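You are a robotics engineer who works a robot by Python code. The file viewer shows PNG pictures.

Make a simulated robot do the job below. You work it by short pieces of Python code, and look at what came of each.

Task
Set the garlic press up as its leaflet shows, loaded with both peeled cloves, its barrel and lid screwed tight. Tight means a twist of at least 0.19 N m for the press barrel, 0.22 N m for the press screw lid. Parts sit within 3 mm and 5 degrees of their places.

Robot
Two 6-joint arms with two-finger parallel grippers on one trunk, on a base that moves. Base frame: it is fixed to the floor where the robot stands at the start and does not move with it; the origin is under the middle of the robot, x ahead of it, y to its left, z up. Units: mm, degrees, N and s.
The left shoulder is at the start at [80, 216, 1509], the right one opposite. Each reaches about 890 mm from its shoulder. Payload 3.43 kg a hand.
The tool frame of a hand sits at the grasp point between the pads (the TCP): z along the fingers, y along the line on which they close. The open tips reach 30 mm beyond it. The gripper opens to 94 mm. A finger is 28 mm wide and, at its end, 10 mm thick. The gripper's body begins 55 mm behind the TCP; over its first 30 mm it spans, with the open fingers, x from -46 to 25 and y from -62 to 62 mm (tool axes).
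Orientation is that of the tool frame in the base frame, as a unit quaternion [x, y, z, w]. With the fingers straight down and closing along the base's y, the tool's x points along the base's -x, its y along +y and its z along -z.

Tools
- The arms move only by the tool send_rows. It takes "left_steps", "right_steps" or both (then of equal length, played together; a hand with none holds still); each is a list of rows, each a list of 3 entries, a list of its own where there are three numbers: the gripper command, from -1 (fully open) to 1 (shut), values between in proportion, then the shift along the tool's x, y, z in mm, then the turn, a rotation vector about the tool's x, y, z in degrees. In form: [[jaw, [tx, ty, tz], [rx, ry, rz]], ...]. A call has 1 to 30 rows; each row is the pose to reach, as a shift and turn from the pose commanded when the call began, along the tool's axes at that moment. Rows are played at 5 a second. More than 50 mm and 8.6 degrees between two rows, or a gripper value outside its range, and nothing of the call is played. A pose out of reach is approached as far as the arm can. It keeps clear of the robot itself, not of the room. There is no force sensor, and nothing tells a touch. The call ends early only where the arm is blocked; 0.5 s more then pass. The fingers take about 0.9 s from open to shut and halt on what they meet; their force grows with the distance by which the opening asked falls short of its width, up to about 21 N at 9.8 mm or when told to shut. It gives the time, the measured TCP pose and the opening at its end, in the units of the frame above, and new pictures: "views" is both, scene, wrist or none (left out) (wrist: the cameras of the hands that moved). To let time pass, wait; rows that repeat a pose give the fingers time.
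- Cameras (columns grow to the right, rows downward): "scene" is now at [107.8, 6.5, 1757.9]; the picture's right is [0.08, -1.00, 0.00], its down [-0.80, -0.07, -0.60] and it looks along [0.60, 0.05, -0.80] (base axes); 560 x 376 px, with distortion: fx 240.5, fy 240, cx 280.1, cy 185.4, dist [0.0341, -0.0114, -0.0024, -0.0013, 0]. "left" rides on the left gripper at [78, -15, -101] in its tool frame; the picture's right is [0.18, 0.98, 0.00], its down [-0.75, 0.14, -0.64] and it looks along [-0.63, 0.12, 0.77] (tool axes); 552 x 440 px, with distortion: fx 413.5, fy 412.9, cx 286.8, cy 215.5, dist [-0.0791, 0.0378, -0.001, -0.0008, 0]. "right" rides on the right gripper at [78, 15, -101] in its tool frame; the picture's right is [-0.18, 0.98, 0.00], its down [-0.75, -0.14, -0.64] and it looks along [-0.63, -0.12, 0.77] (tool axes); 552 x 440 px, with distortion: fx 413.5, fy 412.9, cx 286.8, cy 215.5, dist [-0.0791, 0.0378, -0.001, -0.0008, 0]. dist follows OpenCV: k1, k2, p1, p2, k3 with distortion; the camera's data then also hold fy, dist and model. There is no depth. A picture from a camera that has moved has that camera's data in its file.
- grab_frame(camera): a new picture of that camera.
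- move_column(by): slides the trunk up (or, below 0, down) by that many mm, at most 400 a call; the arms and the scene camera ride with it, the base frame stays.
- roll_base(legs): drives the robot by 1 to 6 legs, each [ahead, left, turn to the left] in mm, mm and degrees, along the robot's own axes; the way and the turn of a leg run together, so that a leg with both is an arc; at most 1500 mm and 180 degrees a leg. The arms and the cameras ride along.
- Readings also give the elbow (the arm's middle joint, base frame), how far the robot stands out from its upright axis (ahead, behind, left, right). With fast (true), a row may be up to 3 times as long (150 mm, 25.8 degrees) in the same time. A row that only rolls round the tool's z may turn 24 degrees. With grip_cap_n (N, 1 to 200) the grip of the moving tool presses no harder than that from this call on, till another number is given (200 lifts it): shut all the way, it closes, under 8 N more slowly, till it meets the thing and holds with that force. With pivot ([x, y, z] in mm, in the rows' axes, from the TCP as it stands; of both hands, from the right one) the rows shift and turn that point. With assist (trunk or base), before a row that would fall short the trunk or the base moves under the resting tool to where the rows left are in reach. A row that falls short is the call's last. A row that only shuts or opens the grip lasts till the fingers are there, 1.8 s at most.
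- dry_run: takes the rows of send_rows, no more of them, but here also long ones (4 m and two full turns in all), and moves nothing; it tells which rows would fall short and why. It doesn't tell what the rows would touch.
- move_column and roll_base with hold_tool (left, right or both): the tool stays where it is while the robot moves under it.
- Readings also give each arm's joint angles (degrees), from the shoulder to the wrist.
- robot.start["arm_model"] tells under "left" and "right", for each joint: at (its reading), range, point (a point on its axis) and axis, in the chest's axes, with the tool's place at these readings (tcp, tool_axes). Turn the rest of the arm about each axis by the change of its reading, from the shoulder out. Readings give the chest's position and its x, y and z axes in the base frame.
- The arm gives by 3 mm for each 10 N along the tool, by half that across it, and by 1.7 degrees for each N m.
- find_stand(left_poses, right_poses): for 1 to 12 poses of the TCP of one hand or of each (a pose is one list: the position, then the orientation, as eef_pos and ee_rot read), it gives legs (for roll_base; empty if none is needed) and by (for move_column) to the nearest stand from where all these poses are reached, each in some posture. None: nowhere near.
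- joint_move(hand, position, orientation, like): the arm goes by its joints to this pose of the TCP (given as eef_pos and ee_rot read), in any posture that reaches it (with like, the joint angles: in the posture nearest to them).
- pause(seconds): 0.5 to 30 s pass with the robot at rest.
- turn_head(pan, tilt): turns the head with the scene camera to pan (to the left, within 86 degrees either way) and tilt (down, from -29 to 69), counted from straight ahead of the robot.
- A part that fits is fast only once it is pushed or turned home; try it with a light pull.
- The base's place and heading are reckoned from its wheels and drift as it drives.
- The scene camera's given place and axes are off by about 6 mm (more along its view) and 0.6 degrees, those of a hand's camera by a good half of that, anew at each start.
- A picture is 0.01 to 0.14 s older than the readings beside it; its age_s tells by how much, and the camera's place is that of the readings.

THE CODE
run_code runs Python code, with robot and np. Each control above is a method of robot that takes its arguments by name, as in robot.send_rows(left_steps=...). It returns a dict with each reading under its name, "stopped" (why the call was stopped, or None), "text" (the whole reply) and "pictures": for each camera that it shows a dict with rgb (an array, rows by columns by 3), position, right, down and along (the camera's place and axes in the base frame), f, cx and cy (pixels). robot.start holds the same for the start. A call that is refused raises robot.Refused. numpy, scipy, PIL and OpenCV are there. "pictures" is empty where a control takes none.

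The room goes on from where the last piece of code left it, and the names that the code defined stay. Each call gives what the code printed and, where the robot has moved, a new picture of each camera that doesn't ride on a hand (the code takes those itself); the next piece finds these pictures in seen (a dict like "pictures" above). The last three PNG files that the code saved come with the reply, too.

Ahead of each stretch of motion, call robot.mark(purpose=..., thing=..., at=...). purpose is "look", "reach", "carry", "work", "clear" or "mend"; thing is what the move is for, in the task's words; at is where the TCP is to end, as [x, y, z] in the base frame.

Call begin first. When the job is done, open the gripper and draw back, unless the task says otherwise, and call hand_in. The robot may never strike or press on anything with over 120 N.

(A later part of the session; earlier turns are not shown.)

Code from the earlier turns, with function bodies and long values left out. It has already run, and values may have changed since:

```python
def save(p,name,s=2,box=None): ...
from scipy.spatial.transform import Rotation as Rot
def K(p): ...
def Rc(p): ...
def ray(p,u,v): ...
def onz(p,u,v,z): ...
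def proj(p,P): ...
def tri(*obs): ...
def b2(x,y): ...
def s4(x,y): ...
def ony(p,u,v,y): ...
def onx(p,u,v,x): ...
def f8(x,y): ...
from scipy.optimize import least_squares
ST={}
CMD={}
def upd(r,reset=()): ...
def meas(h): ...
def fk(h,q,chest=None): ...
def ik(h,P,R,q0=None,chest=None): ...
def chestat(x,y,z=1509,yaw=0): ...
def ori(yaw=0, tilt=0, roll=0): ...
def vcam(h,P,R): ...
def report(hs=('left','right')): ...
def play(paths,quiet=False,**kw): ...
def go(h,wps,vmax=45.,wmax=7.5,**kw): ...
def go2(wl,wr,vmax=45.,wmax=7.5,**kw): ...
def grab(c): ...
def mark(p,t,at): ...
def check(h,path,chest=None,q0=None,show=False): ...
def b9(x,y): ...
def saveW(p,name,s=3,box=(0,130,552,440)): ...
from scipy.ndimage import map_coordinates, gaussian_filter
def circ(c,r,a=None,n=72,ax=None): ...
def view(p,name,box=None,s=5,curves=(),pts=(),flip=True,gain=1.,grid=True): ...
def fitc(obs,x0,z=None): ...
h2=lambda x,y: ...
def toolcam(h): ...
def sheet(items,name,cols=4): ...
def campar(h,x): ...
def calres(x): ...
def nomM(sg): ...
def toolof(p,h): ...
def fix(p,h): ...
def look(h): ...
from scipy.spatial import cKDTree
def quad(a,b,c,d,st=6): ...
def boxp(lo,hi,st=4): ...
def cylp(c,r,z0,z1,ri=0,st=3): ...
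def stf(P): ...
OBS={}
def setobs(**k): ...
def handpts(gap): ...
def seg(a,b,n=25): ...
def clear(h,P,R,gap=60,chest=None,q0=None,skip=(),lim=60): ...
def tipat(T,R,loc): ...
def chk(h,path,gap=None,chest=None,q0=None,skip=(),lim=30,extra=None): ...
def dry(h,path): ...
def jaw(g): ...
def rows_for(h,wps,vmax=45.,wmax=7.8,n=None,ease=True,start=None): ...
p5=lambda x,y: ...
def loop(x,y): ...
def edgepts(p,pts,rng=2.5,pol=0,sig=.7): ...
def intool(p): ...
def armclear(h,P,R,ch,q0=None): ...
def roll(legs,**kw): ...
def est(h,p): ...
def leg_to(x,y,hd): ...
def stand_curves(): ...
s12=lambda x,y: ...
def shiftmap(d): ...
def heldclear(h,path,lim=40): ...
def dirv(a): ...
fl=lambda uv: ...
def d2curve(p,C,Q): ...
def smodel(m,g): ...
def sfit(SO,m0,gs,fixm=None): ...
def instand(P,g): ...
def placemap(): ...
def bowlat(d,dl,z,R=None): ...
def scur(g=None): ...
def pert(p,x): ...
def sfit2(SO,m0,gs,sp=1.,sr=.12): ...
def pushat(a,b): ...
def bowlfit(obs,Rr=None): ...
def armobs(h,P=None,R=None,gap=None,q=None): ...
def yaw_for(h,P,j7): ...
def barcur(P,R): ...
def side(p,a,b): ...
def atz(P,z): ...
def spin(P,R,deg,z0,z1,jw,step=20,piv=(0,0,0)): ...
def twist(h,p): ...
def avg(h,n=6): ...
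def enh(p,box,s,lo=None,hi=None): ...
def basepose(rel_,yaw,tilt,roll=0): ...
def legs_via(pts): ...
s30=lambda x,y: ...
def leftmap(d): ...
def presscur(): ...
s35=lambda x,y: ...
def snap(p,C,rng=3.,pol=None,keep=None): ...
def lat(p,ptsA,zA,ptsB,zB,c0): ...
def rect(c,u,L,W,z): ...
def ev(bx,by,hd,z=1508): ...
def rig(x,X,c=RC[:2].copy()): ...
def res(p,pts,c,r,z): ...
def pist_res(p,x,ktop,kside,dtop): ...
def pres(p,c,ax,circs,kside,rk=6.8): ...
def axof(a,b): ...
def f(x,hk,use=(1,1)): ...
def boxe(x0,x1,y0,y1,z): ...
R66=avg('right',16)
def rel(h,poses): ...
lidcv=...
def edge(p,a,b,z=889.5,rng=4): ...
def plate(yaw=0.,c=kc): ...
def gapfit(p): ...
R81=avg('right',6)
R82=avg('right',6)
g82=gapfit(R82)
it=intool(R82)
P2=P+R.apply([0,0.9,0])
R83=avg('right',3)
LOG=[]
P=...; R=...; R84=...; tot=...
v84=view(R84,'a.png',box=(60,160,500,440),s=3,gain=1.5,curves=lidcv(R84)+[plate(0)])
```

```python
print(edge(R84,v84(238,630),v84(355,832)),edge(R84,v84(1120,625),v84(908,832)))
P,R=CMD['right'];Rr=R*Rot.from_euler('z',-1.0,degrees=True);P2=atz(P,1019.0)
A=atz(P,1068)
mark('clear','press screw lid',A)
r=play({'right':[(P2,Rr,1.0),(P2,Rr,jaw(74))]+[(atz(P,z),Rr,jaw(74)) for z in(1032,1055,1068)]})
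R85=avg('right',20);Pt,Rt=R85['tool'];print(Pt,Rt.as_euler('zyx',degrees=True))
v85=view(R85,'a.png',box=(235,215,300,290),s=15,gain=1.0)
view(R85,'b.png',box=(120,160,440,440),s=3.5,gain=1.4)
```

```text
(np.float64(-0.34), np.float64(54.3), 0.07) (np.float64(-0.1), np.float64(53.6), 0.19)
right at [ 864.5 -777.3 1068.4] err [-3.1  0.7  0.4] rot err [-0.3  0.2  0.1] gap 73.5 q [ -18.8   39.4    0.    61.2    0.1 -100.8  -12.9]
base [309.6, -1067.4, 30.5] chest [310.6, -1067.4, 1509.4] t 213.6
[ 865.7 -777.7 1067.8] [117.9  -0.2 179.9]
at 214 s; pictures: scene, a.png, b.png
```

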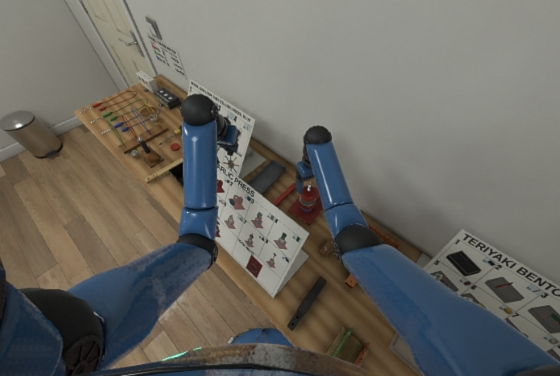

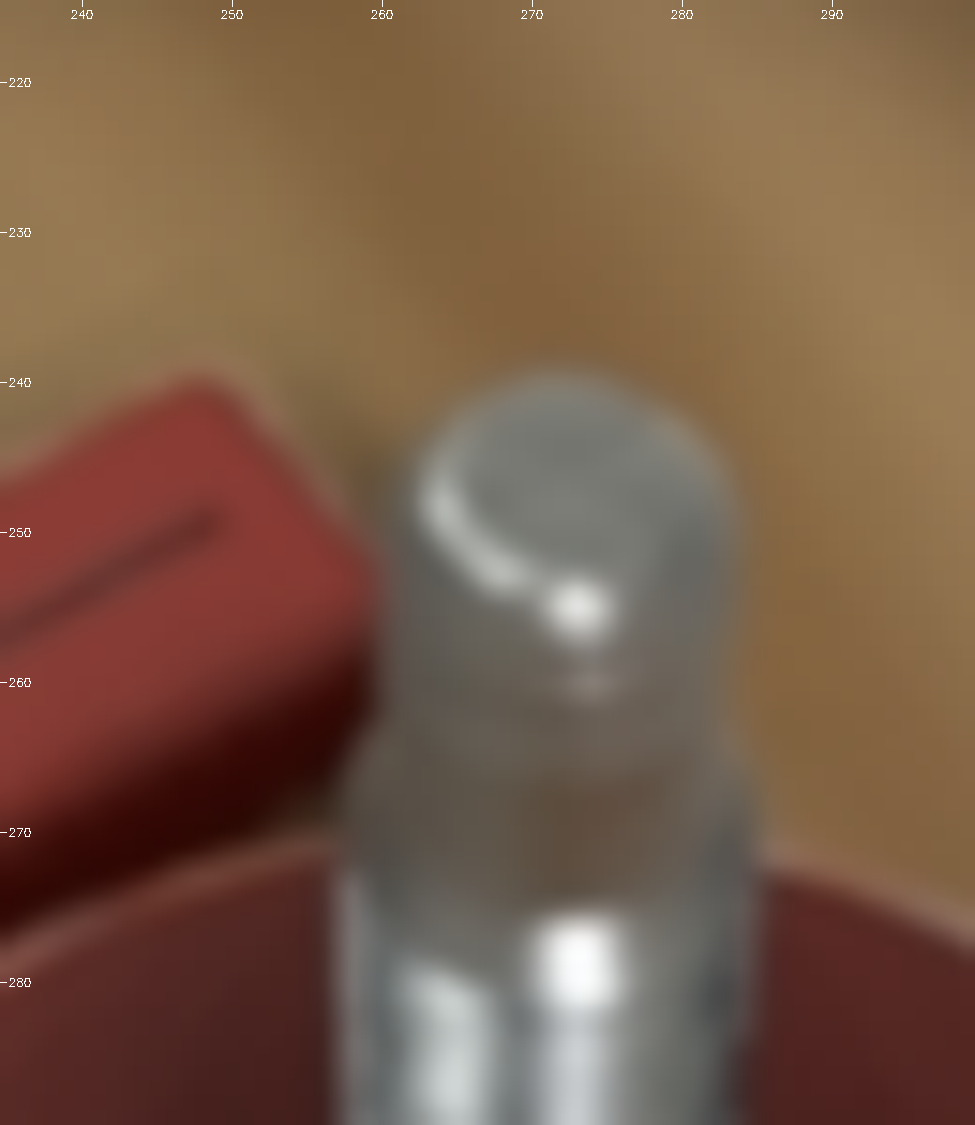

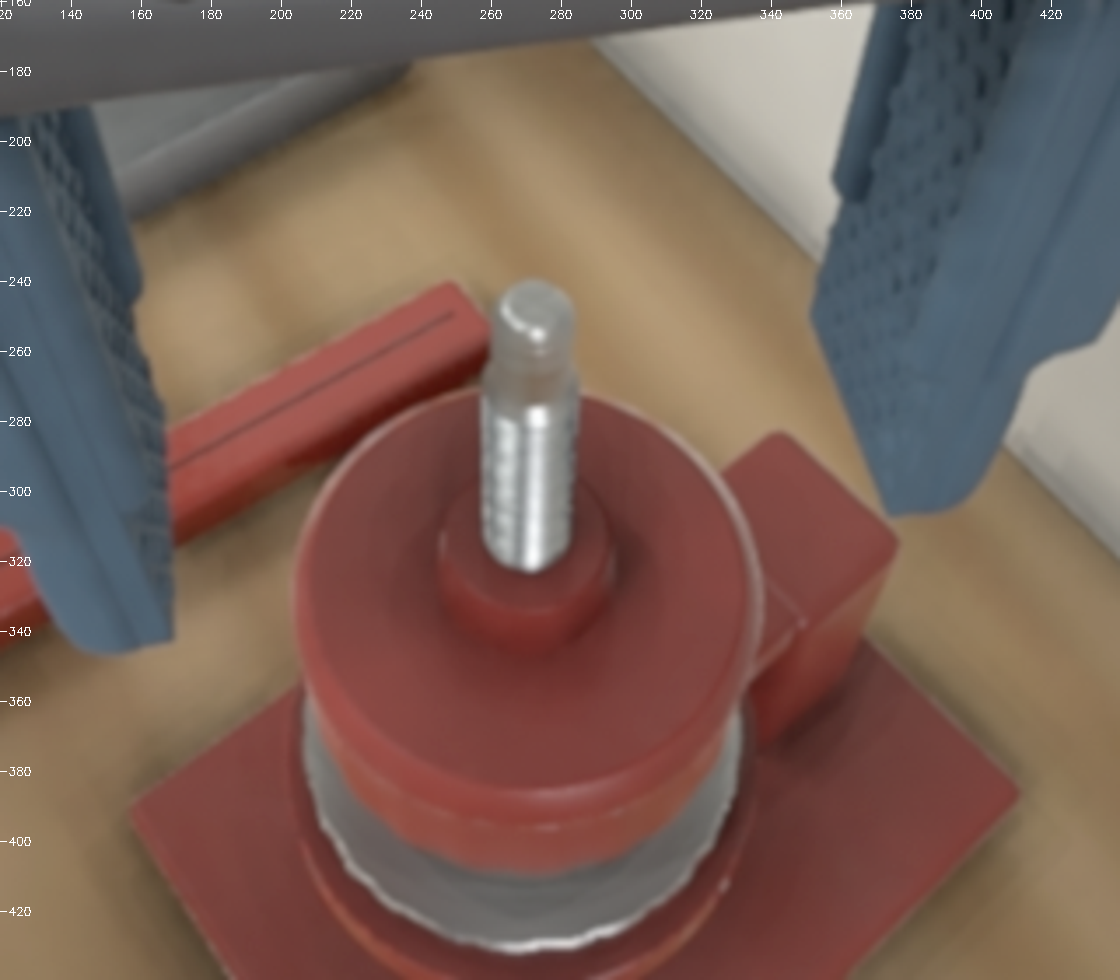

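```python
R85=avg('right',40)
def sharp(p,sig=0.95,k=0.004):
    im=p['rgb'].astype(float);H,W=im.shape[:2];fy=np.fft.fftfreq(H)[:,None];fx=np.fft.fftfreq(W)[None]
    Gf=np.exp(-2*np.pi**2*sig**2*(fx**2+fy**2));o=np.stack([np.fft.ifft2(np.fft.fft2(im[...,c])*Gf*(1+k)/(Gf**2+k)).real for c in range(3)],-1)
    d=dict(p);d['rgb']=np.clip(o,0,255).astype(np.uint8);return d
def chroma(p):
    im=p['rgb'].astype(float);s_=(im[...,0]-im[...,2])/(im.sum(-1)+1);d=dict(p);d['rgb']=np.repeat(np.clip(255-s_*1100,0,255)[...,None],3,-1).astype(np.uint8);return d
pk=sheet([(sharp(R66,.8,.01),(246,246,286,302),12),(sharp(R85,.8,.01),(252,232,292,288),12),(chroma(R66),(246,246,286,302),12),(chroma(R85),(252,232,292,288),12)],'a.png',cols=4)
```

```text
at 214 s; pictures: a.png
```

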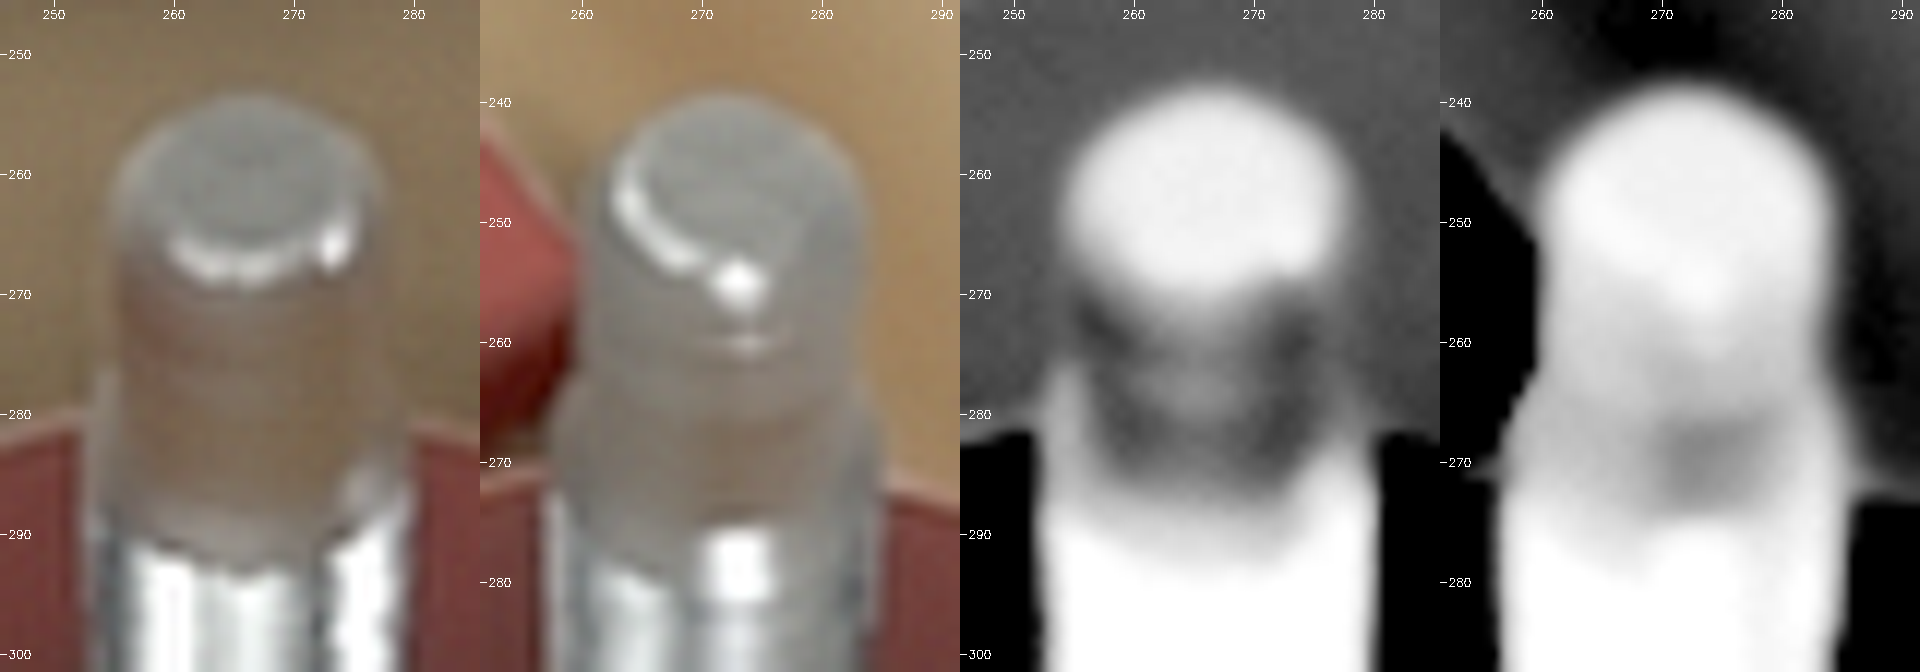

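```python
def pegfit(p,c0,z,span=80):
    im=p['rgb'].astype(float);ch_=(im[...,0]-im[...,2])/(im.sum(-1)+1)
    c=onz(p,*(np.array([551,439])-c0),z);v=c[:2]-p['position'][:2];h0=np.degrees(np.arctan2(v[1],v[0]));X=[]
    for a in np.arange(h0-span,h0+span+1,4.):
        rr=np.arange(2,6.2,.05);Q=c+np.outer(rr,[np.cos(np.radians(a)),np.sin(np.radians(a)),0]);uv=proj(p,Q)
        w=map_coordinates(ch_,[uv[:,1],uv[:,0]],order=3);mid=(w[:8].mean()+w[-8:].mean())/2;k=np.argmax(w>mid);X.append(Q[k])
    X=np.array(X)[:,:2];out={}
    for n in(0,4,5,6,8):
        def f(x):
            d=X-x[:2];th=np.arctan2(d[:,1],d[:,0]);return np.hypot(*d.T)-x[2]-(x[3]*np.cos(n*th)+x[4]*np.sin(n*th) if n else 0)
        s=least_squares(f,[*c[:2],3.8,0,0]);ph=np.degrees(np.arctan2(s.x[4],s.x[3]))/n%(360/n) if n else 0
        print(n,'c',s.x[:2].round(1),'r',round(s.x[2],2),'amp',round(float(np.hypot(*s.x[3:])),2),'corner',round(ph,1),'res',round(float(np.std(s.fun)),3))
    print('view',h0);return X
X85=pegfit(R85,np.array([271.8,248.]),1065.5);X66=pegfit(R66,np.array([266.3,262.5]),959)
```

```text
0 c [ 866.9 -778.3] r 3.55 amp 0.0 corner 0 res 0.094
4 c [ 866.9 -778.3] r 3.6 amp 0.14 corner 54.0 res 0.028
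5 c [ 866.9 -778.2] r 3.49 amp 0.1 corner 53.8 res 0.059
6 c [ 866.9 -778.3] r 3.55 amp 0.03 corner 52.5 res 0.091
8 c [ 866.9 -778.3] r 3.54 amp 0.02 corner 34.2 res 0.093
view 49.70790690301983
0 c [ 937.5 -918.3] r 3.72 amp 0.0 corner 0 res 0.049
4 c [ 937.5 -918.3] r 3.73 amp 0.06 corner 72.9 res 0.03
5 c [ 937.6 -918.3] r 3.66 amp 0.07 corner 57.7 res 0.023
6 c [ 937.5 -918.3] r 3.71 amp 0.05 corner 46.5 res 0.038
8 c [ 937.5 -918.3] r 3.73 amp 0.02 corner 26.2 res 0.048
view -15.45399341350589
at 214 s; pictures: none, as the robot has not moved
```

```python
kc=np.array([866.9,-777.6]);ZS=1066.
OBS.pop('basket',None);OBS['lid']=cKDTree(np.vstack([cylp(kc,30,986,1010),cylp(kc,11,1010,1019),cylp(kc,5,1019,ZS)]))
OBS.pop('larm',None)
LO=[armobs('left',np.r_[kc,z],ori(y,0),17) for y,z in((-35,1125),(-60,1110),(-90,1096))]
for X,hd,tl in(([810,-893,1095],60,28),([800,-895,1110],52,25),([815,-900,1085],66,30),([805,-900,1100],58,28),([795,-905,1120],52,26)):
    R=ori(hd,tl);setobs(larm=np.vstack(LO));q,e,o=clear('right',X,R,74,lim=50)
    vc=vcam('right',np.array(X,float),R);d=np.r_[kc,ZS]-vc['position']
    print(X,hd,tl,e,q,o,'peg px',fl(proj(vc,np.r_[kc,ZS])[0]),'head',round(np.degrees(np.arctan2(d[1],d[0]))),'dist',round(np.linalg.norm(d)),'elev',round(np.degrees(np.arcsin(-d[2]/np.linalg.norm(d)))))
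OBS.pop('larm')
for y,z in((-35,1135),(-35,1125),(-90,1120),(-90,1090)): print(y,z,clear('left',np.r_[kc,z],ori(y,0),17,lim=50))
```

```text
[810, -893, 1095] 60 28 0.0 [-10.5   4.8   0.  114.8   8.9 -92.8 -16.6] [(46, 'body-larm')] peg px [223.0, 203.0] head 58 dist 261 elev 19
[800, -895, 1110] 52 25 0.0 [-13.6   5.8   0.  117.4   3.4 -98.4  -6.7] [(45, 'body-larm'), (46, 'body-leaf')] peg px [207.0, 213.0] head 53 dist 270 elev 23
[815, -900, 1085] 66 30 0.0 [ -7.2   3.7   0.  113.5  13.8 -90.3 -25. ] [] peg px [232.0, 192.0] head 63 dist 263 elev 16
[805, -900, 1100] 58 28 0.0 [-10.6   3.7   0.  117.    7.9 -93.8 -14.5] [] peg px [217.0, 207.0] head 57 dist 270 elev 20
[795, -905, 1120] 52 26 0.0 [-12.9   4.4   0.  120.8   3.8 -99.5  -7.1] [(45, 'body-leaf')] peg px [206.0, 225.0] head 53 dist 285 elev 24
-35 1135 (array([ -24.3,   45.8,    0. ,   61.1,   -0. , -106.8,  -41.1]), 0.0, [(39, 'fing-lid')])
-35 1125 (array([ -24.3,   45.4,    0. ,   59.9,   -0. , -105.3,  -41.1]), 0.0, [(29, 'fing-lid')])
-90 1120 (array([ -24.3,   45.3,    0. ,   59.3,   -0. , -104.6,  -96.1]), 0.0, [(24, 'fing-lid')])
-90 1090 (array([-24.3,  44.7,   0. ,  55.1,  -0. , -99.7, -96.1]), 0.0, [(4, 'fing-lid')])
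at 214 s; pictures: none, as the robot has not moved
```

```python
setobs(larm=np.vstack(LO))
XR=np.array([805.,-895.,1120.]);RR=ori(57,32)
print(clear('right',XR,RR,74,lim=60));vc=vcam('right',XR,RR);d=np.r_[kc,ZS]-vc['position']
print('peg px',fl(proj(vc,[np.r_[kc,ZS],np.r_[kc,ZS+30]])),'head',round(np.degrees(np.arctan2(d[1],d[0]))),'dist',round(np.linalg.norm(d)),'elev',round(np.degrees(np.arcsin(-d[2]/np.linalg.norm(d)))))
setobs(larm=armobs('left'))
wr=[([845,-820,1090],ori(61,9),jaw(74)),(XR,RR,jaw(74))]
pr=rows_for('right',wr);chk('right',pr,lim=45);dry('right',pr)
setobs(larm=None,rarm=armobs('right',XR,RR,74))
TL=np.array([0.6,-0.1,44.2]);RL=ori(-35,0)
AL=np.r_[kc,ZS+44.2+16]-RL.apply([TL[0],TL[1],0])
wl=[([800,-660,1200],ori(0,18),1.0),([852,-752,1152],ori(-27,4),1.0),(AL,RL,1.0,25)]
pl=rows_for('left',wl);chk('left',pl,gap=17,lim=50);heldclear('left',pl,lim=60);dry('left',pl)
print(len(pr),len(pl))
```

```text
(array([-11. ,   3.3,   0. , 120.1,   8.2, -92.3, -13. ]), 0.0, [(52, 'body-leaf'), (53, 'body-larm'), (58, 'fing-larm'), (59, 'fing-leaf')])
peg px [[224.0, 253.0], [218.0, 209.0]] head 56 dist 274 elev 22
right 6 rows; ik 0 qmin [ -17.8    3.3    0.    72.9    0.8 -104.5  -13.3] qmax [-11.   33.5   0.  120.1   8.2 -92.3 -12.8] [(31, 'fing-lid')]
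every row is in reach
left 10 rows; ik 0 qmin [ -24.4   28.8    0.    59.9   -0.  -111.9  -41.1] qmax [   0.8   45.6    0.   106.1    6.7 -105.4   -8.4] [(30, 'fing-lid')]
held {'leaf': 46, 'lid': 17}
left hand would fall short: row 6, 7, 8, 9, 10 (row 6: the arm would meet the other arm; short by 10.0 mm and 2.0 degrees; no clear posture reaches the last pose from here; it does with the base 0.0 mm ahead and -100.0 to the left; with assist the robot looks for a place from which the rows are in reach)
6 10
at 214 s; pictures: scene
```

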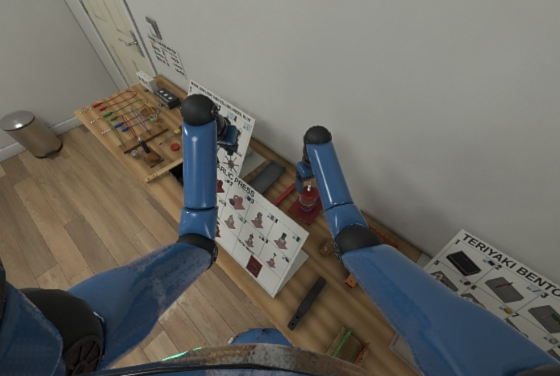

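```python
Pl,Rl_=CMD['left']
pl2=[(Pl,Rl_,1.0)]*2+pl;pr2=pr+[pr[-1]]*(len(pl2)-len(pr))
t=robot.dry_run(left_steps=rel('left',pl2),right_steps=rel('right',pr2))['text'];print(t)
if 'short' not in t:
    mark('carry','T handle',atz(AL,1098))
    r=play({'left':pl2,'right':pr2})
    L86=avg('left',8);R86=avg('right',8)
    def Tcv(p):
        Pt,Rt=p['tool'];return [Rt.apply(circ(TL,10.5,n=36))+Pt,circ(np.r_[kc,ZS],3.8,n=16),circ(np.r_[kc,1010],26.9)]
    u0=fl(proj(R86,np.r_[kc,ZS])[0]);print(u0)
    pk=sheet([(L86,(170,230,370,440),4,Tcv(L86)),(R86,(int(u0[0])-50,int(u0[1])-65,int(u0[0])+50,int(u0[1])+40),8,Tcv(L86))],'a.png',cols=2)
```

```text
every row is in reach
left at [ 865.3 -774.3 1127.2] err [-2.1  3.6  1. ] rot err [-0.3 -0.3  0.1] gap 17.1 q [ -23.9   45.2    0.    61.     0.3 -106.   -41.4]
right at [ 804.3 -894.6 1120.1] err [-0.7  0.4  0.1] rot err [ 0.  -0.2  0. ] gap 73.5 q [-11.3   3.4   0.  120.4   8.1 -92.5 -12.9]
base [309.6, -1067.4, 30.5] chest [310.3, -1067.7, 1509.4] t 216.6
[228.0, 255.0]
at 217 s; pictures: scene, a.png
```

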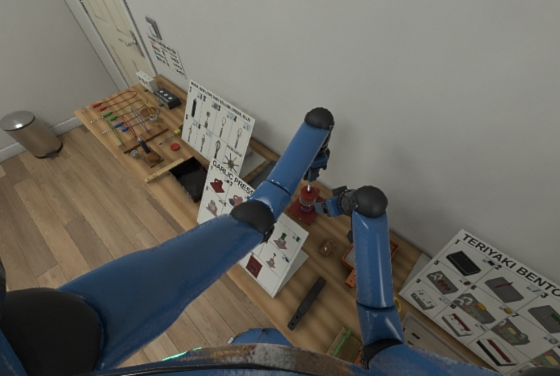

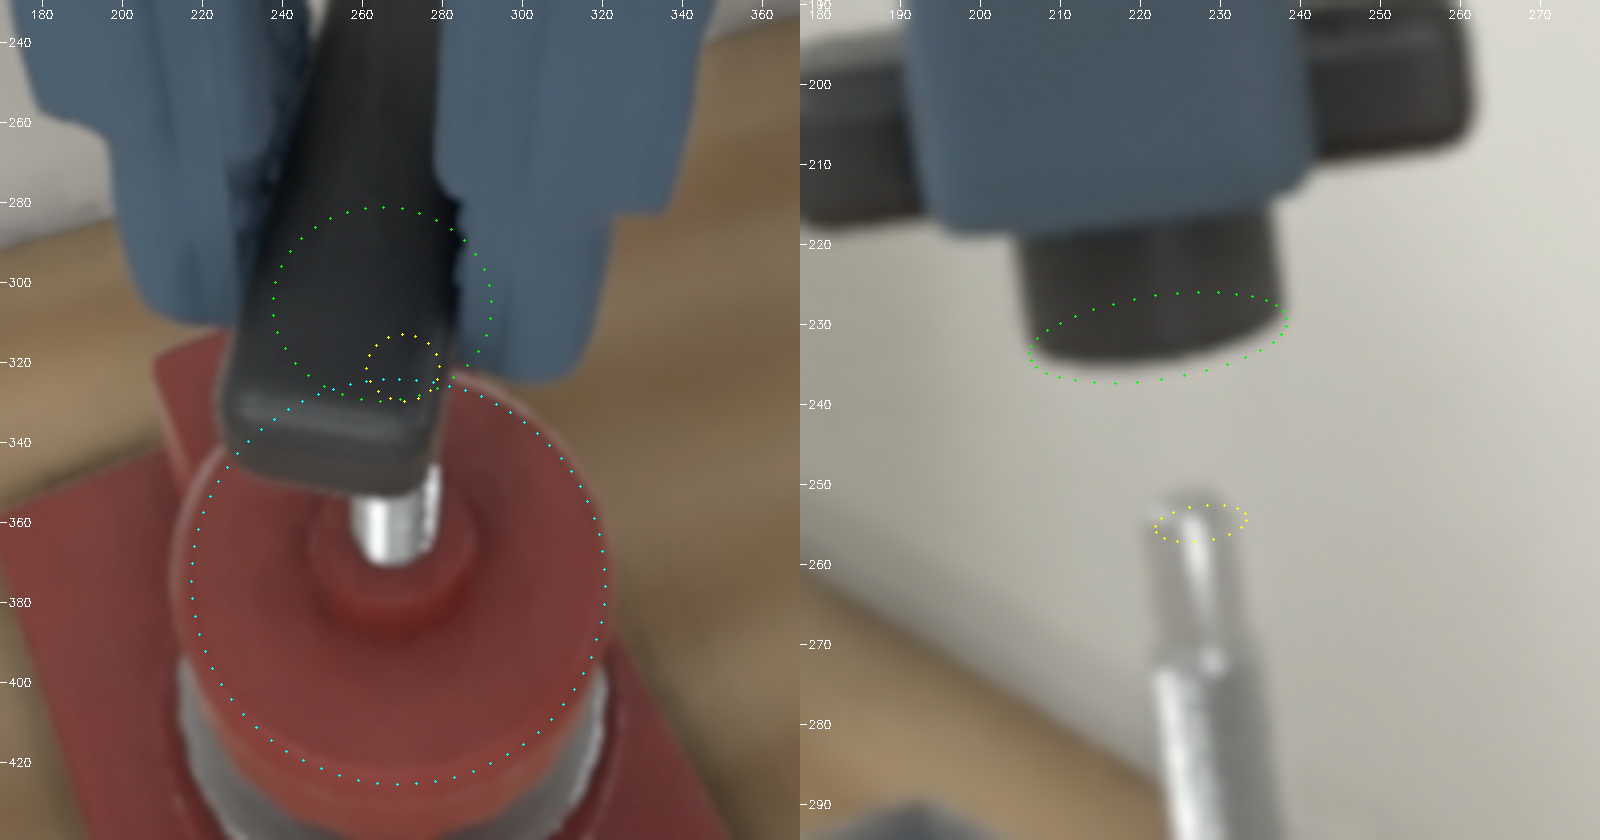

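```python
def latR(p,Lpt,Rpt,near):
    """vertical plane through the middle of two edge picks: signed lateral distance of 'near' from it, and width"""
    o,d1=ray(p,*Lpt);o,d2=ray(p,*Rpt);D=np.linalg.norm((near-o)[:2])
    X1=o+d1*D/np.linalg.norm(d1[:2]);X2=o+d2*D/np.linalg.norm(d2[:2]);return (X1+X2)/2,np.linalg.norm((X1-X2)[:2])
sk,w1=latR(R86,pk(1029,340),pk(1285,312),np.r_[kc,ZS]);pg,w2=latR(R86,pk(1150,570),pk(1238,560),np.r_[kc,ZS]);sh_,w3=latR(R86,pk(1160,720),pk(1270,710),np.r_[kc,ZS])
print(sk,w1,pg,w2,sh_,w3)
v=(kc-R86['position'][:2]);v/=np.linalg.norm(v);nR=np.array([-v[1],v[0]]);lR=((pg+sh_)/2-sk)[:2]@nR;print('right view n',nR.round(2).tolist(),'peg - socket',lR,(pg-sk)[:2]@nR,(sh_-sk)[:2]@nR)
Pt,Rt=L86['tool']
def lidL(p,c0):
    pts=snap(p,circ(np.r_[c0,1005],29.4,n=160),rng=4,keep=lambda q:(q[0]<228 or q[0]>300) and 340<q[1]<390)
    return fitc([(p,pts)],[*c0,29.4,1005],1005),len(pts)
f_=lidL(L86,kc);print(f_)
boss=[pk(*q) for q in[(311,545),(320,590),(350,622),(392,635),(435,622),(465,590),(475,545)]]
print(fitc([(L86,boss)],[*kc,10.5,1010],1010))
spL=[pk(*q) for q in[(351,520),(360,550),(392,566),(425,550),(436,520)]]
print(fitc([(L86,spL)],[*kc,5,1019],1019))
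sockL=Pt+Rt.apply(TL);v=(kc-L86['position'][:2]);v/=np.linalg.norm(v);nL=np.array([-v[1],v[0]]);lL=(f_[0][0][:2]-sockL[:2])@nL
print('socket',sockL,'left n',nL.round(2).tolist(),lL,'full',f_[0][0][:2]-sockL[:2])
dd=np.linalg.solve(np.array([nL,nR]),[lL,lR]);print('move by',dd)
```

```text
[ 865.7 -777.  1083.5] 20.612561517008732 [ 866.  -777.1 1062.4] 7.275784811046235 [ 866.1 -777.1 1048.6] 9.217212356662904
right view n [-0.83, 0.56] peg - socket -0.35515981047826123 -0.3329406623640294 -0.37737895859239884
((array([ 868.2, -777.1,   29.5, 1005. ]), 0.39), 49)
(array([ 869. , -777.8,   10.8, 1010. ]), 0.09)
(array([ 869.1, -777.9,    5.4, 1019. ]), 0.08)
socket [ 866.8 -775.1 1081.9] left n [0.44, 0.9] -1.1349218505521033 full [ 1.4 -2. ]
move by [-0.3 -1.1]
at 217 s; pictures: none, as the robot has not moved
```

```python
P,R=CMD['left'];RL2=ori(-90.2,0)
c_=P+R.apply([TL[0],TL[1],0])+np.array([-0.4,-1.25,0])
P2=atz(c_-RL2.apply([TL[0],TL[1],0]),1113.5)
path=rows_for('left',[(P2,RL2,1.0)],wmax=8.2)
setobs(rarm=armobs('right'));chk('left',path,gap=17,lim=50)
if dry('left',path):
    r=play({'left':path})
    L87=avg('left',8);R87=avg('right',8)
    pk=sheet([(L87,(170,230,370,440),4,Tcv(L87)),(R87,(178,205,278,310),8,Tcv(L87))],'a.png',cols=2)
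```

```text
left 8 rows; ik 0 qmin [ -24.5   45.1    0.    58.5    0.  -105.2  -96.1] qmax [ -24.4   45.6    0.    59.6    0.  -103.6  -45.3] [(18, 'fing-lid')]
every row is in reach
left at [ 864.3 -777.8 1114.5] err [-2.3  1.7  1. ] rot err [ 0.2 -0.2  0. ] gap 17.1 q [ -24.3   44.7    0.    59.6   -0.1 -104.1  -96.4]
base [309.6, -1067.4, 30.5] chest [310.5, -1067.7, 1509.4] t 218.6
at 219 s; pictures: scene, a.png
```

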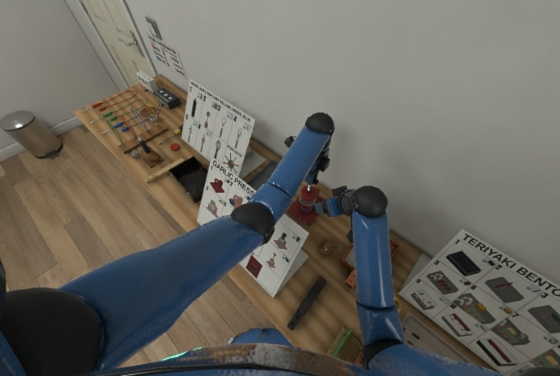

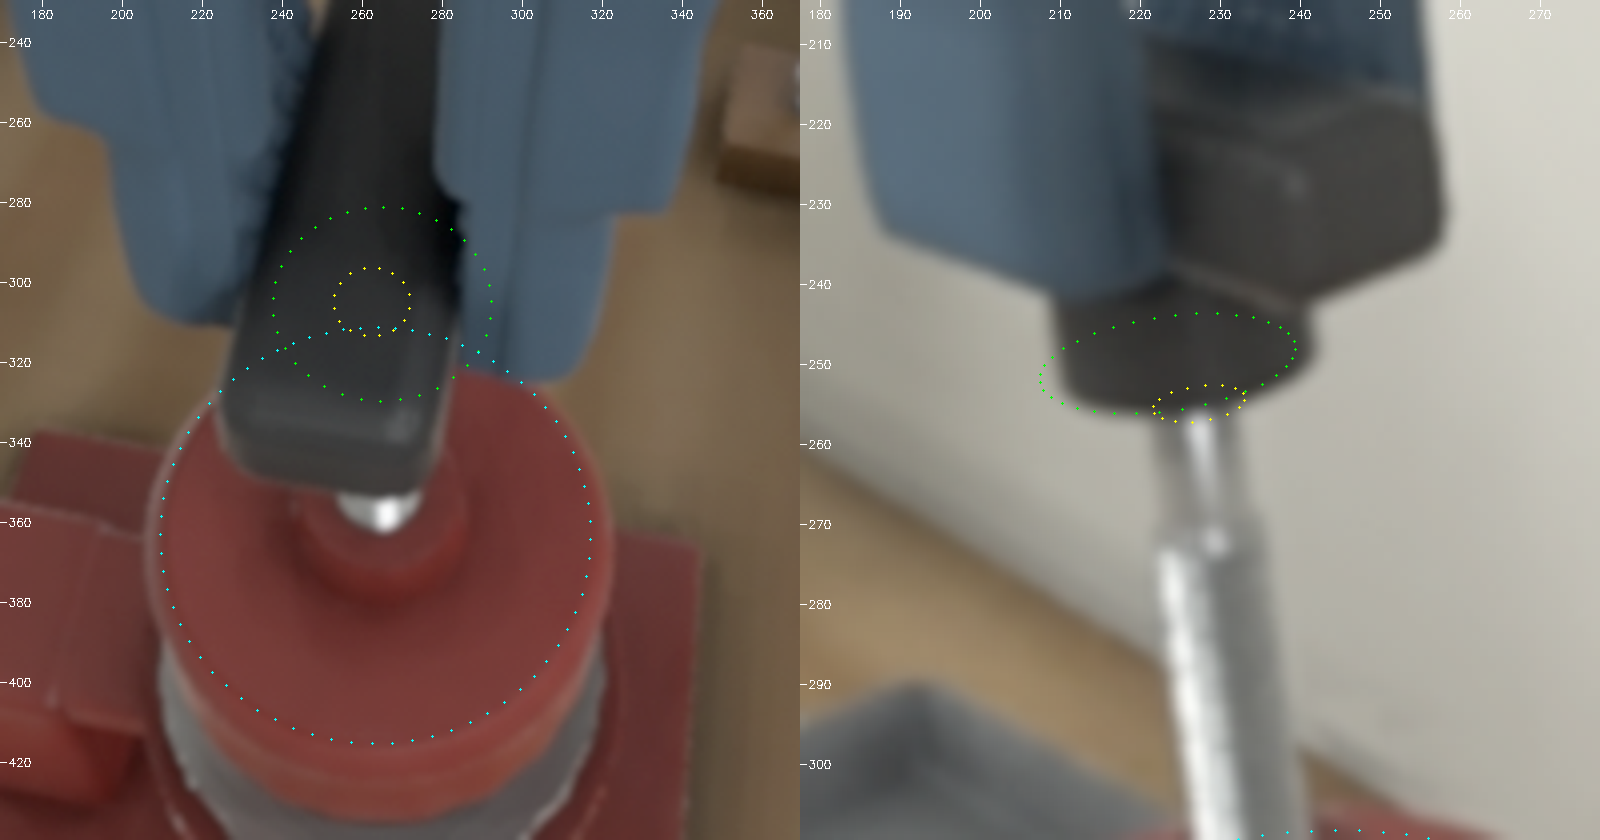

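```python
sk,w1=latR(R87,pk(1059,375),pk(1315,345),np.r_[kc,ZS]);pg,w2=latR(R87,pk(1154,475),pk(1246,466),np.r_[kc,ZS]);sh_,w3=latR(R87,pk(1165,620),pk(1274,610),np.r_[kc,ZS])
print(sk,w1,pg,w2,sh_,w3);lR=((pg+sh_)/2-sk)[:2]@nR;print('right',lR)
Pt,Rt=L87['tool'];f_=lidL(L87,kc);print(f_)
spL=[pk(*q) for q in[(338,495),(352,520),(380,533),(408,520),(422,495)]];g_=fitc([(L87,spL)],[*kc,5,1019],1019);print(g_)
sockL=Pt+Rt.apply(TL);v=(kc-L87['position'][:2]);v/=np.linalg.norm(v);nL=np.array([-v[1],v[0]]);lL=(f_[0][0][:2]-sockL[:2])@nL;lL2=(g_[0][:2]-sockL[:2])@nL
print('socket',sockL,'left n',nL.round(2).tolist(),lL,lL2,'full',f_[0][0][:2]-sockL[:2])
dd=np.linalg.solve(np.array([nL,nR]),[(lL+lL2)/2,lR]);print('move by',dd)
```

```text
[ 866.4 -777.5 1070. ] 20.968764846024385 [ 866.4 -777.3 1060. ] 7.609458130056845 [ 866.3 -777.3 1046.7] 9.152428487232331
right 0.20157876641660455
((array([ 866.4, -776.6,   29.7, 1005. ]), 0.4), 48)
(array([ 866.2, -777.7,    5.1, 1019. ]), 0.11)
socket [ 865.5 -775.9 1069.8] left n [0.98, 0.2] 0.7074361669133946 0.33194694545406134 full [ 0.9 -0.7]
move by [0.3 0.9]
at 219 s; pictures: none, as the robot has not moved
```

```python
P,R=CMD['left'];P2=P+np.array([0.4,0.4,0])
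mark('work','T handle',atz(P2,1098))
r=play({'left':[(atz(P2,z),R,1.0) for z in(1110.5,1107,1103.5,1100.5)]})
L88=avg('left',6);R88=avg('right',8);twist('left',L88)
pk=sheet([(L88,(170,230,370,440),4,Tcv(L88)),(R88,(178,215,278,320),8,Tcv(L88))],'a.png',cols=2)
```

```text
left at [ 865.8 -777.7 1100.8] err [-1.2  1.4  0.3] rot err [ 0.2 -0.2  0. ] gap 17.1 q [ -24.3   44.3    0.    57.9   -0.2 -102.   -96.3]
base [309.6, -1067.4, 30.5] chest [310.8, -1067.5, 1509.4] t 219.6
lag [-0.04, 0.03, -0.07] mean -0.02 pos [ 865.3 -777.1 1101.7] err [-1.7  2.   1.2] j7 -96.3 gap 17.1
at 220 s; pictures: scene, a.png
```

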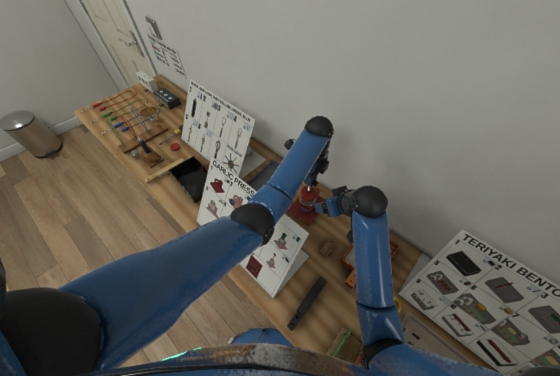

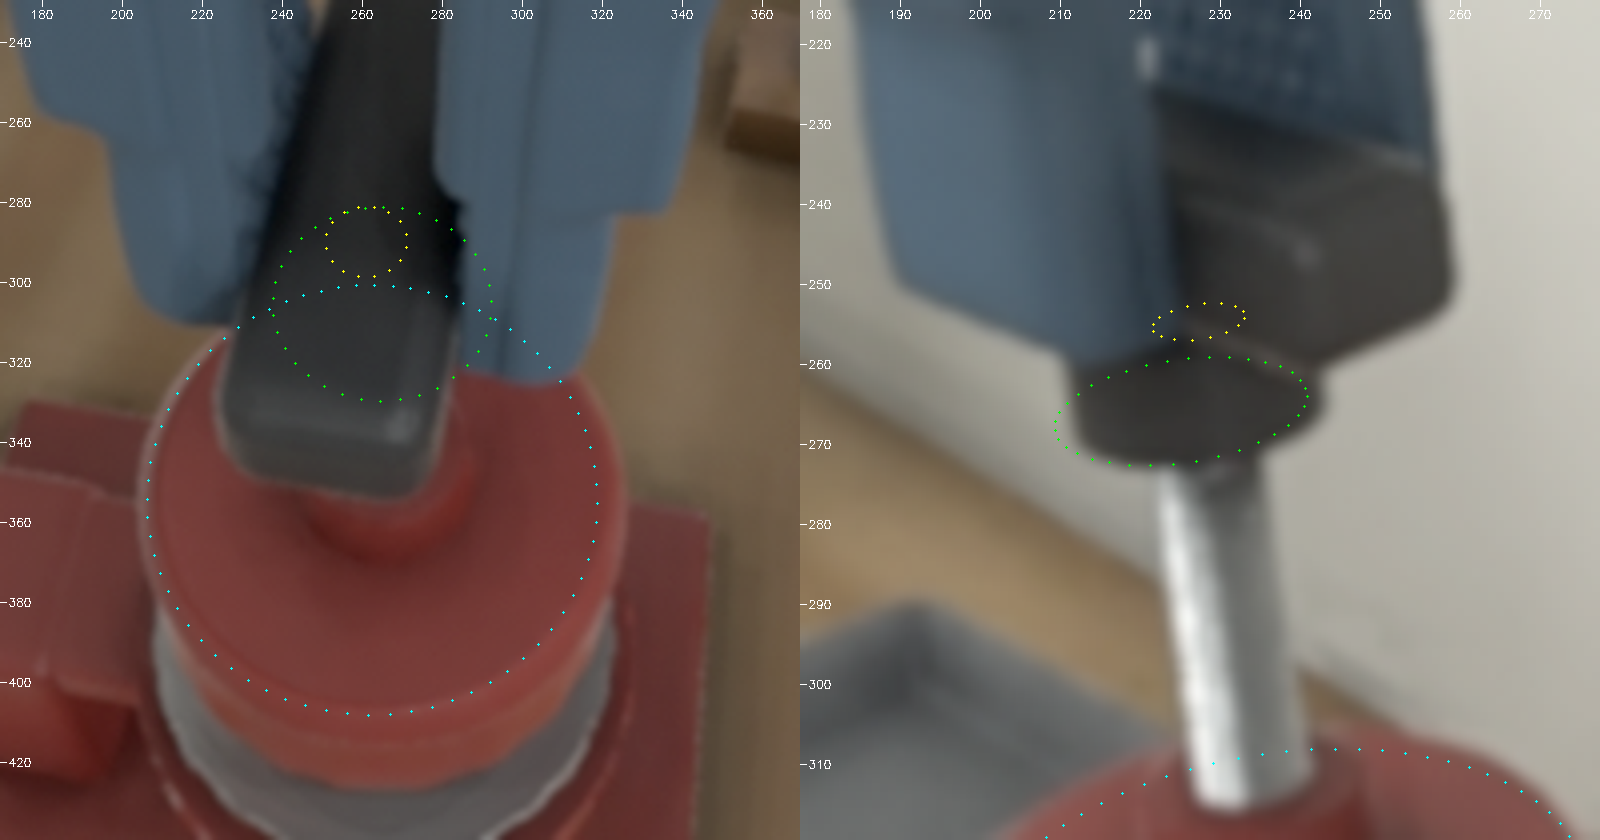

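```python
P,R=CMD['left']
r=play({'left':[(atz(P,z),R,1.0) for z in(1097,1094,1091.5)]})
L89=avg('left',6);R89=avg('right',8);twist('left',L89)
pk=sheet([(L89,(170,230,370,440),4,Tcv(L89)),(R89,(178,215,278,320),8,Tcv(L89))],'a.png',cols=2)
```

```text
left at [ 866.  -776.9 1099.3] err [-1.   2.2  7.8] rot err [ 0.2 -0.3  0. ] gap 17.1 q [ -24.2   44.6    0.    56.9   -0.1 -101.3  -96.4]
base [309.6, -1067.4, 30.5] chest [309.4, -1068.7, 1509.3] t 220.5
lag [-0.04, -0.07, -0.05] mean -0.05 pos [ 866.4 -777.  1099.7] err [-0.6  2.   8.2] j7 -96.4 gap 17.1
at 221 s; pictures: scene, a.png
```

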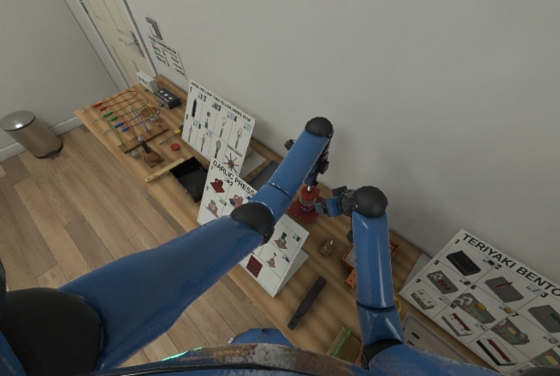

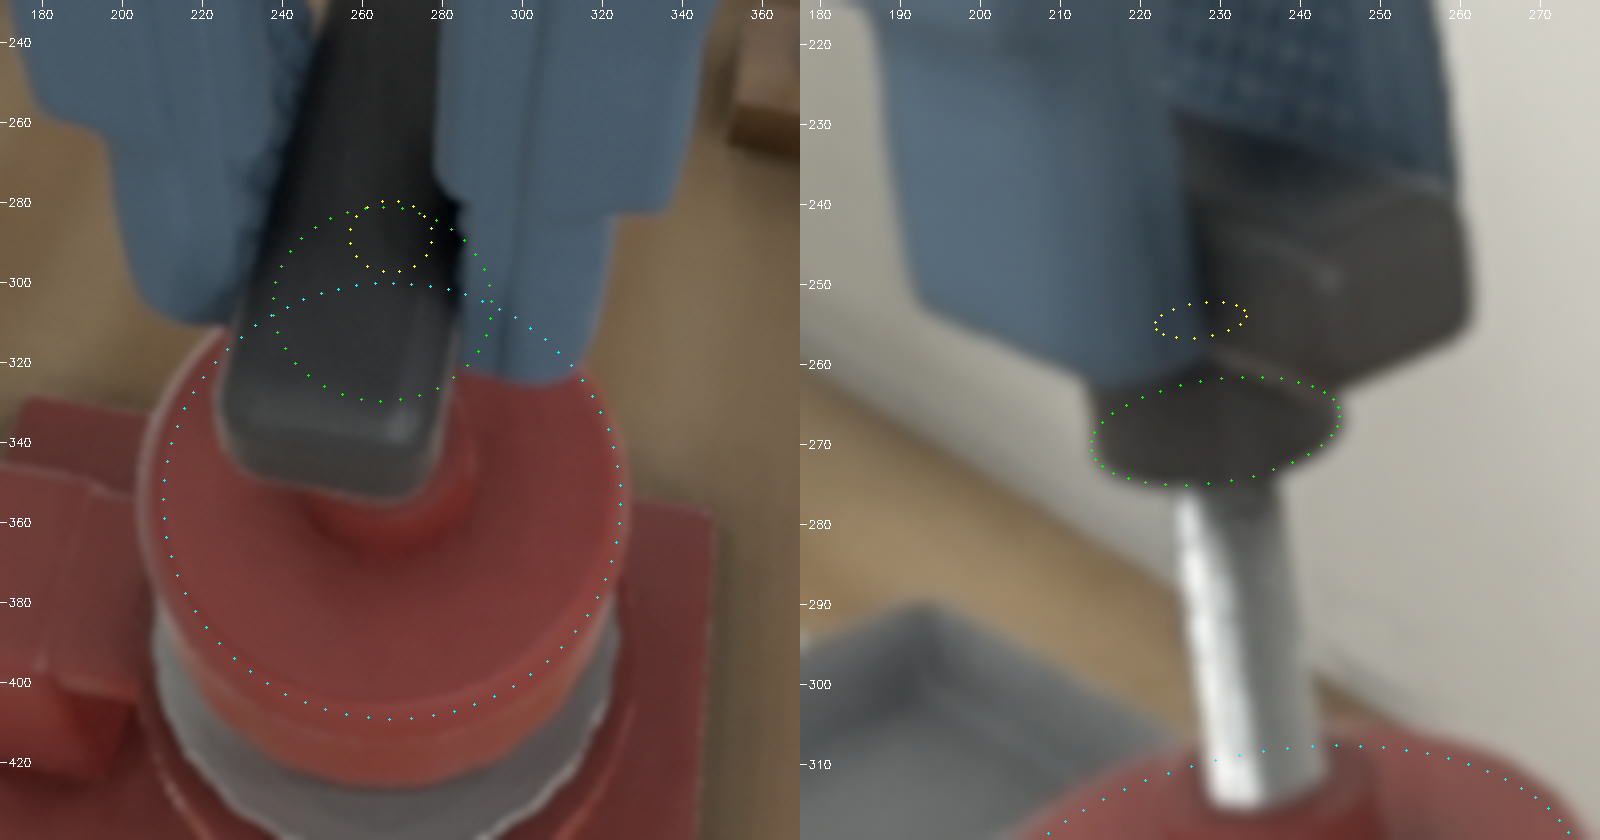

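```python
P,R=CMD['left']
r=play({'left':[(atz(P,z),R,1.0) for z in(1096,1099,1101.8)]})
L90=avg('left',6);R90=avg('right',8);twist('left',L90)
pk=sheet([(R88,(190,225,270,400),4.6),(R89,(190,225,270,400),4.6),(R90,(190,225,270,400),4.6)],'a.png',cols=3)
def vshift(a,b,box):
    A=a['rgb'][::-1,::-1].astype(np.float32).mean(-1);B=b['rgb'][::-1,::-1].astype(np.float32).mean(-1);x0,y0,x1,y1=box;yy,xx=np.mgrid[y0:y1,x0:x1]
    def f(x):
        w=map_coordinates(B,[yy+x[1],xx+x[0]],order=3);return (w*x[2]+x[3]-A[y0:y1,x0:x1]).ravel()
    s=min((least_squares(f,[0,v0,1,0],diff_step=None,x_scale=[1,1,.1,10],jac='3-point') for v0 in(-4,-2,0,2)),key=lambda s:s.cost);return s.x[:2].round(2).tolist()
for n_,b in(('T',(208,255,250,280)),('boss',(215,300,255,335)),('lid edge',(190,345,280,385)),('pan',(178,285,215,305))): print(n_,vshift(R89,R90,b),vshift(R88,R89,b))
```

```text
left at [ 866.3 -776.6 1099.8] err [-0.7  2.5 -2. ] rot err [ 0.2 -0.2  0. ] gap 17.1 q [ -24.3   44.3    0.    57.8   -0.2 -101.9  -96.3]
base [309.6, -1067.4, 30.5] chest [311.3, -1066.8, 1508.6] t 221.3
lag [-0.04, -0.06, -0.06] mean -0.05 pos [ 866.6 -776.6 1100.1] err [-0.4  2.5 -1.7] j7 -96.3 gap 17.1
T [-1.43, -0.97] [2.35, 2.63]
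boss [-1.22, -0.15] [1.87, 0.11]
lid edge [-1.09, 0.31] [1.62, -0.41]
pan [-0.65, -0.16] [0.93, 0.11]
at 221 s; pictures: scene, a.png
```

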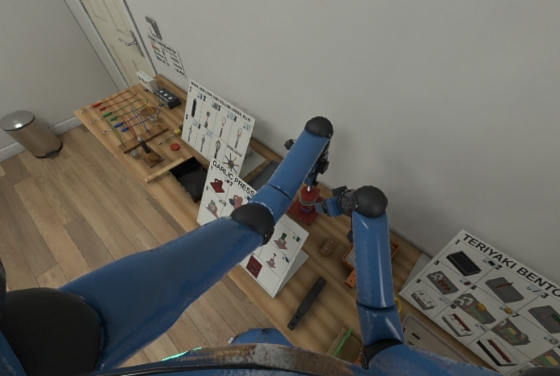

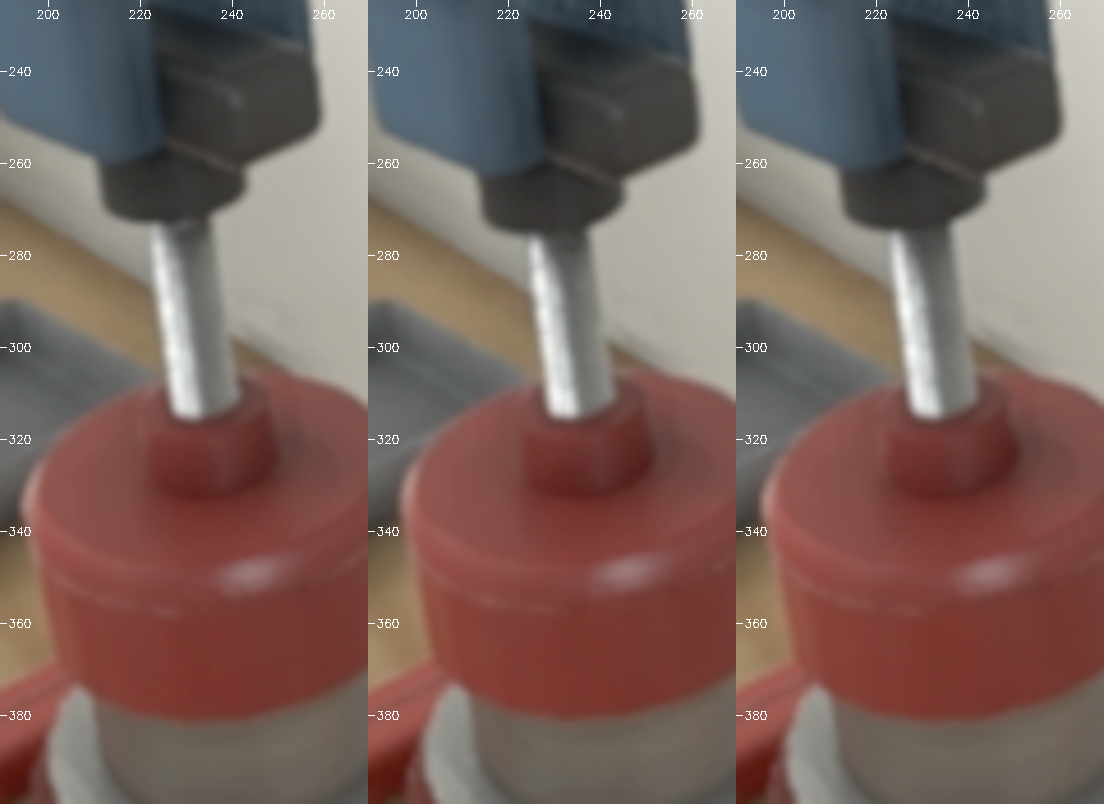

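```python
P,R=CMD['left'];P2=atz(P,1098.6)
mark('clear','T handle',atz(P,1150))
r=play({'left':[(P2,R,1.0),(P2,R,jaw(40)),(atz(P,1112),R,jaw(44)),(atz(P,1135),R,jaw(50)),(atz(P,1150),R,jaw(54))]})
L91=avg('left',8);R91=avg('right',8)
for n_,b in(('T',(208,262,250,280)),('boss',(215,300,255,335))): print(n_,vshift(R89,R91,b))
bar=rect(kc,dirv(89.8)[:2],53,16,1081.5)
pk=sheet([(L91,(150,220,390,440),3.6,[bar,plate(0)]),(R91,(150,200,330,440),3.3,[bar])],'a.png',cols=2)
```

```text
left at [ 864.  -777.9 1150.5] err [-3.   1.2  0.5] rot err [ 0.1 -0.2  0. ] gap 54.3 q [ -24.3   45.9    0.    63.9   -0.1 -109.6  -96.3]
base [309.6, -1067.4, 30.5] chest [310.6, -1068.4, 1508.1] t 223.1
T [-1.22, -0.69]
boss [-0.99, 0.04]
at 223 s; pictures: scene, a.png
```

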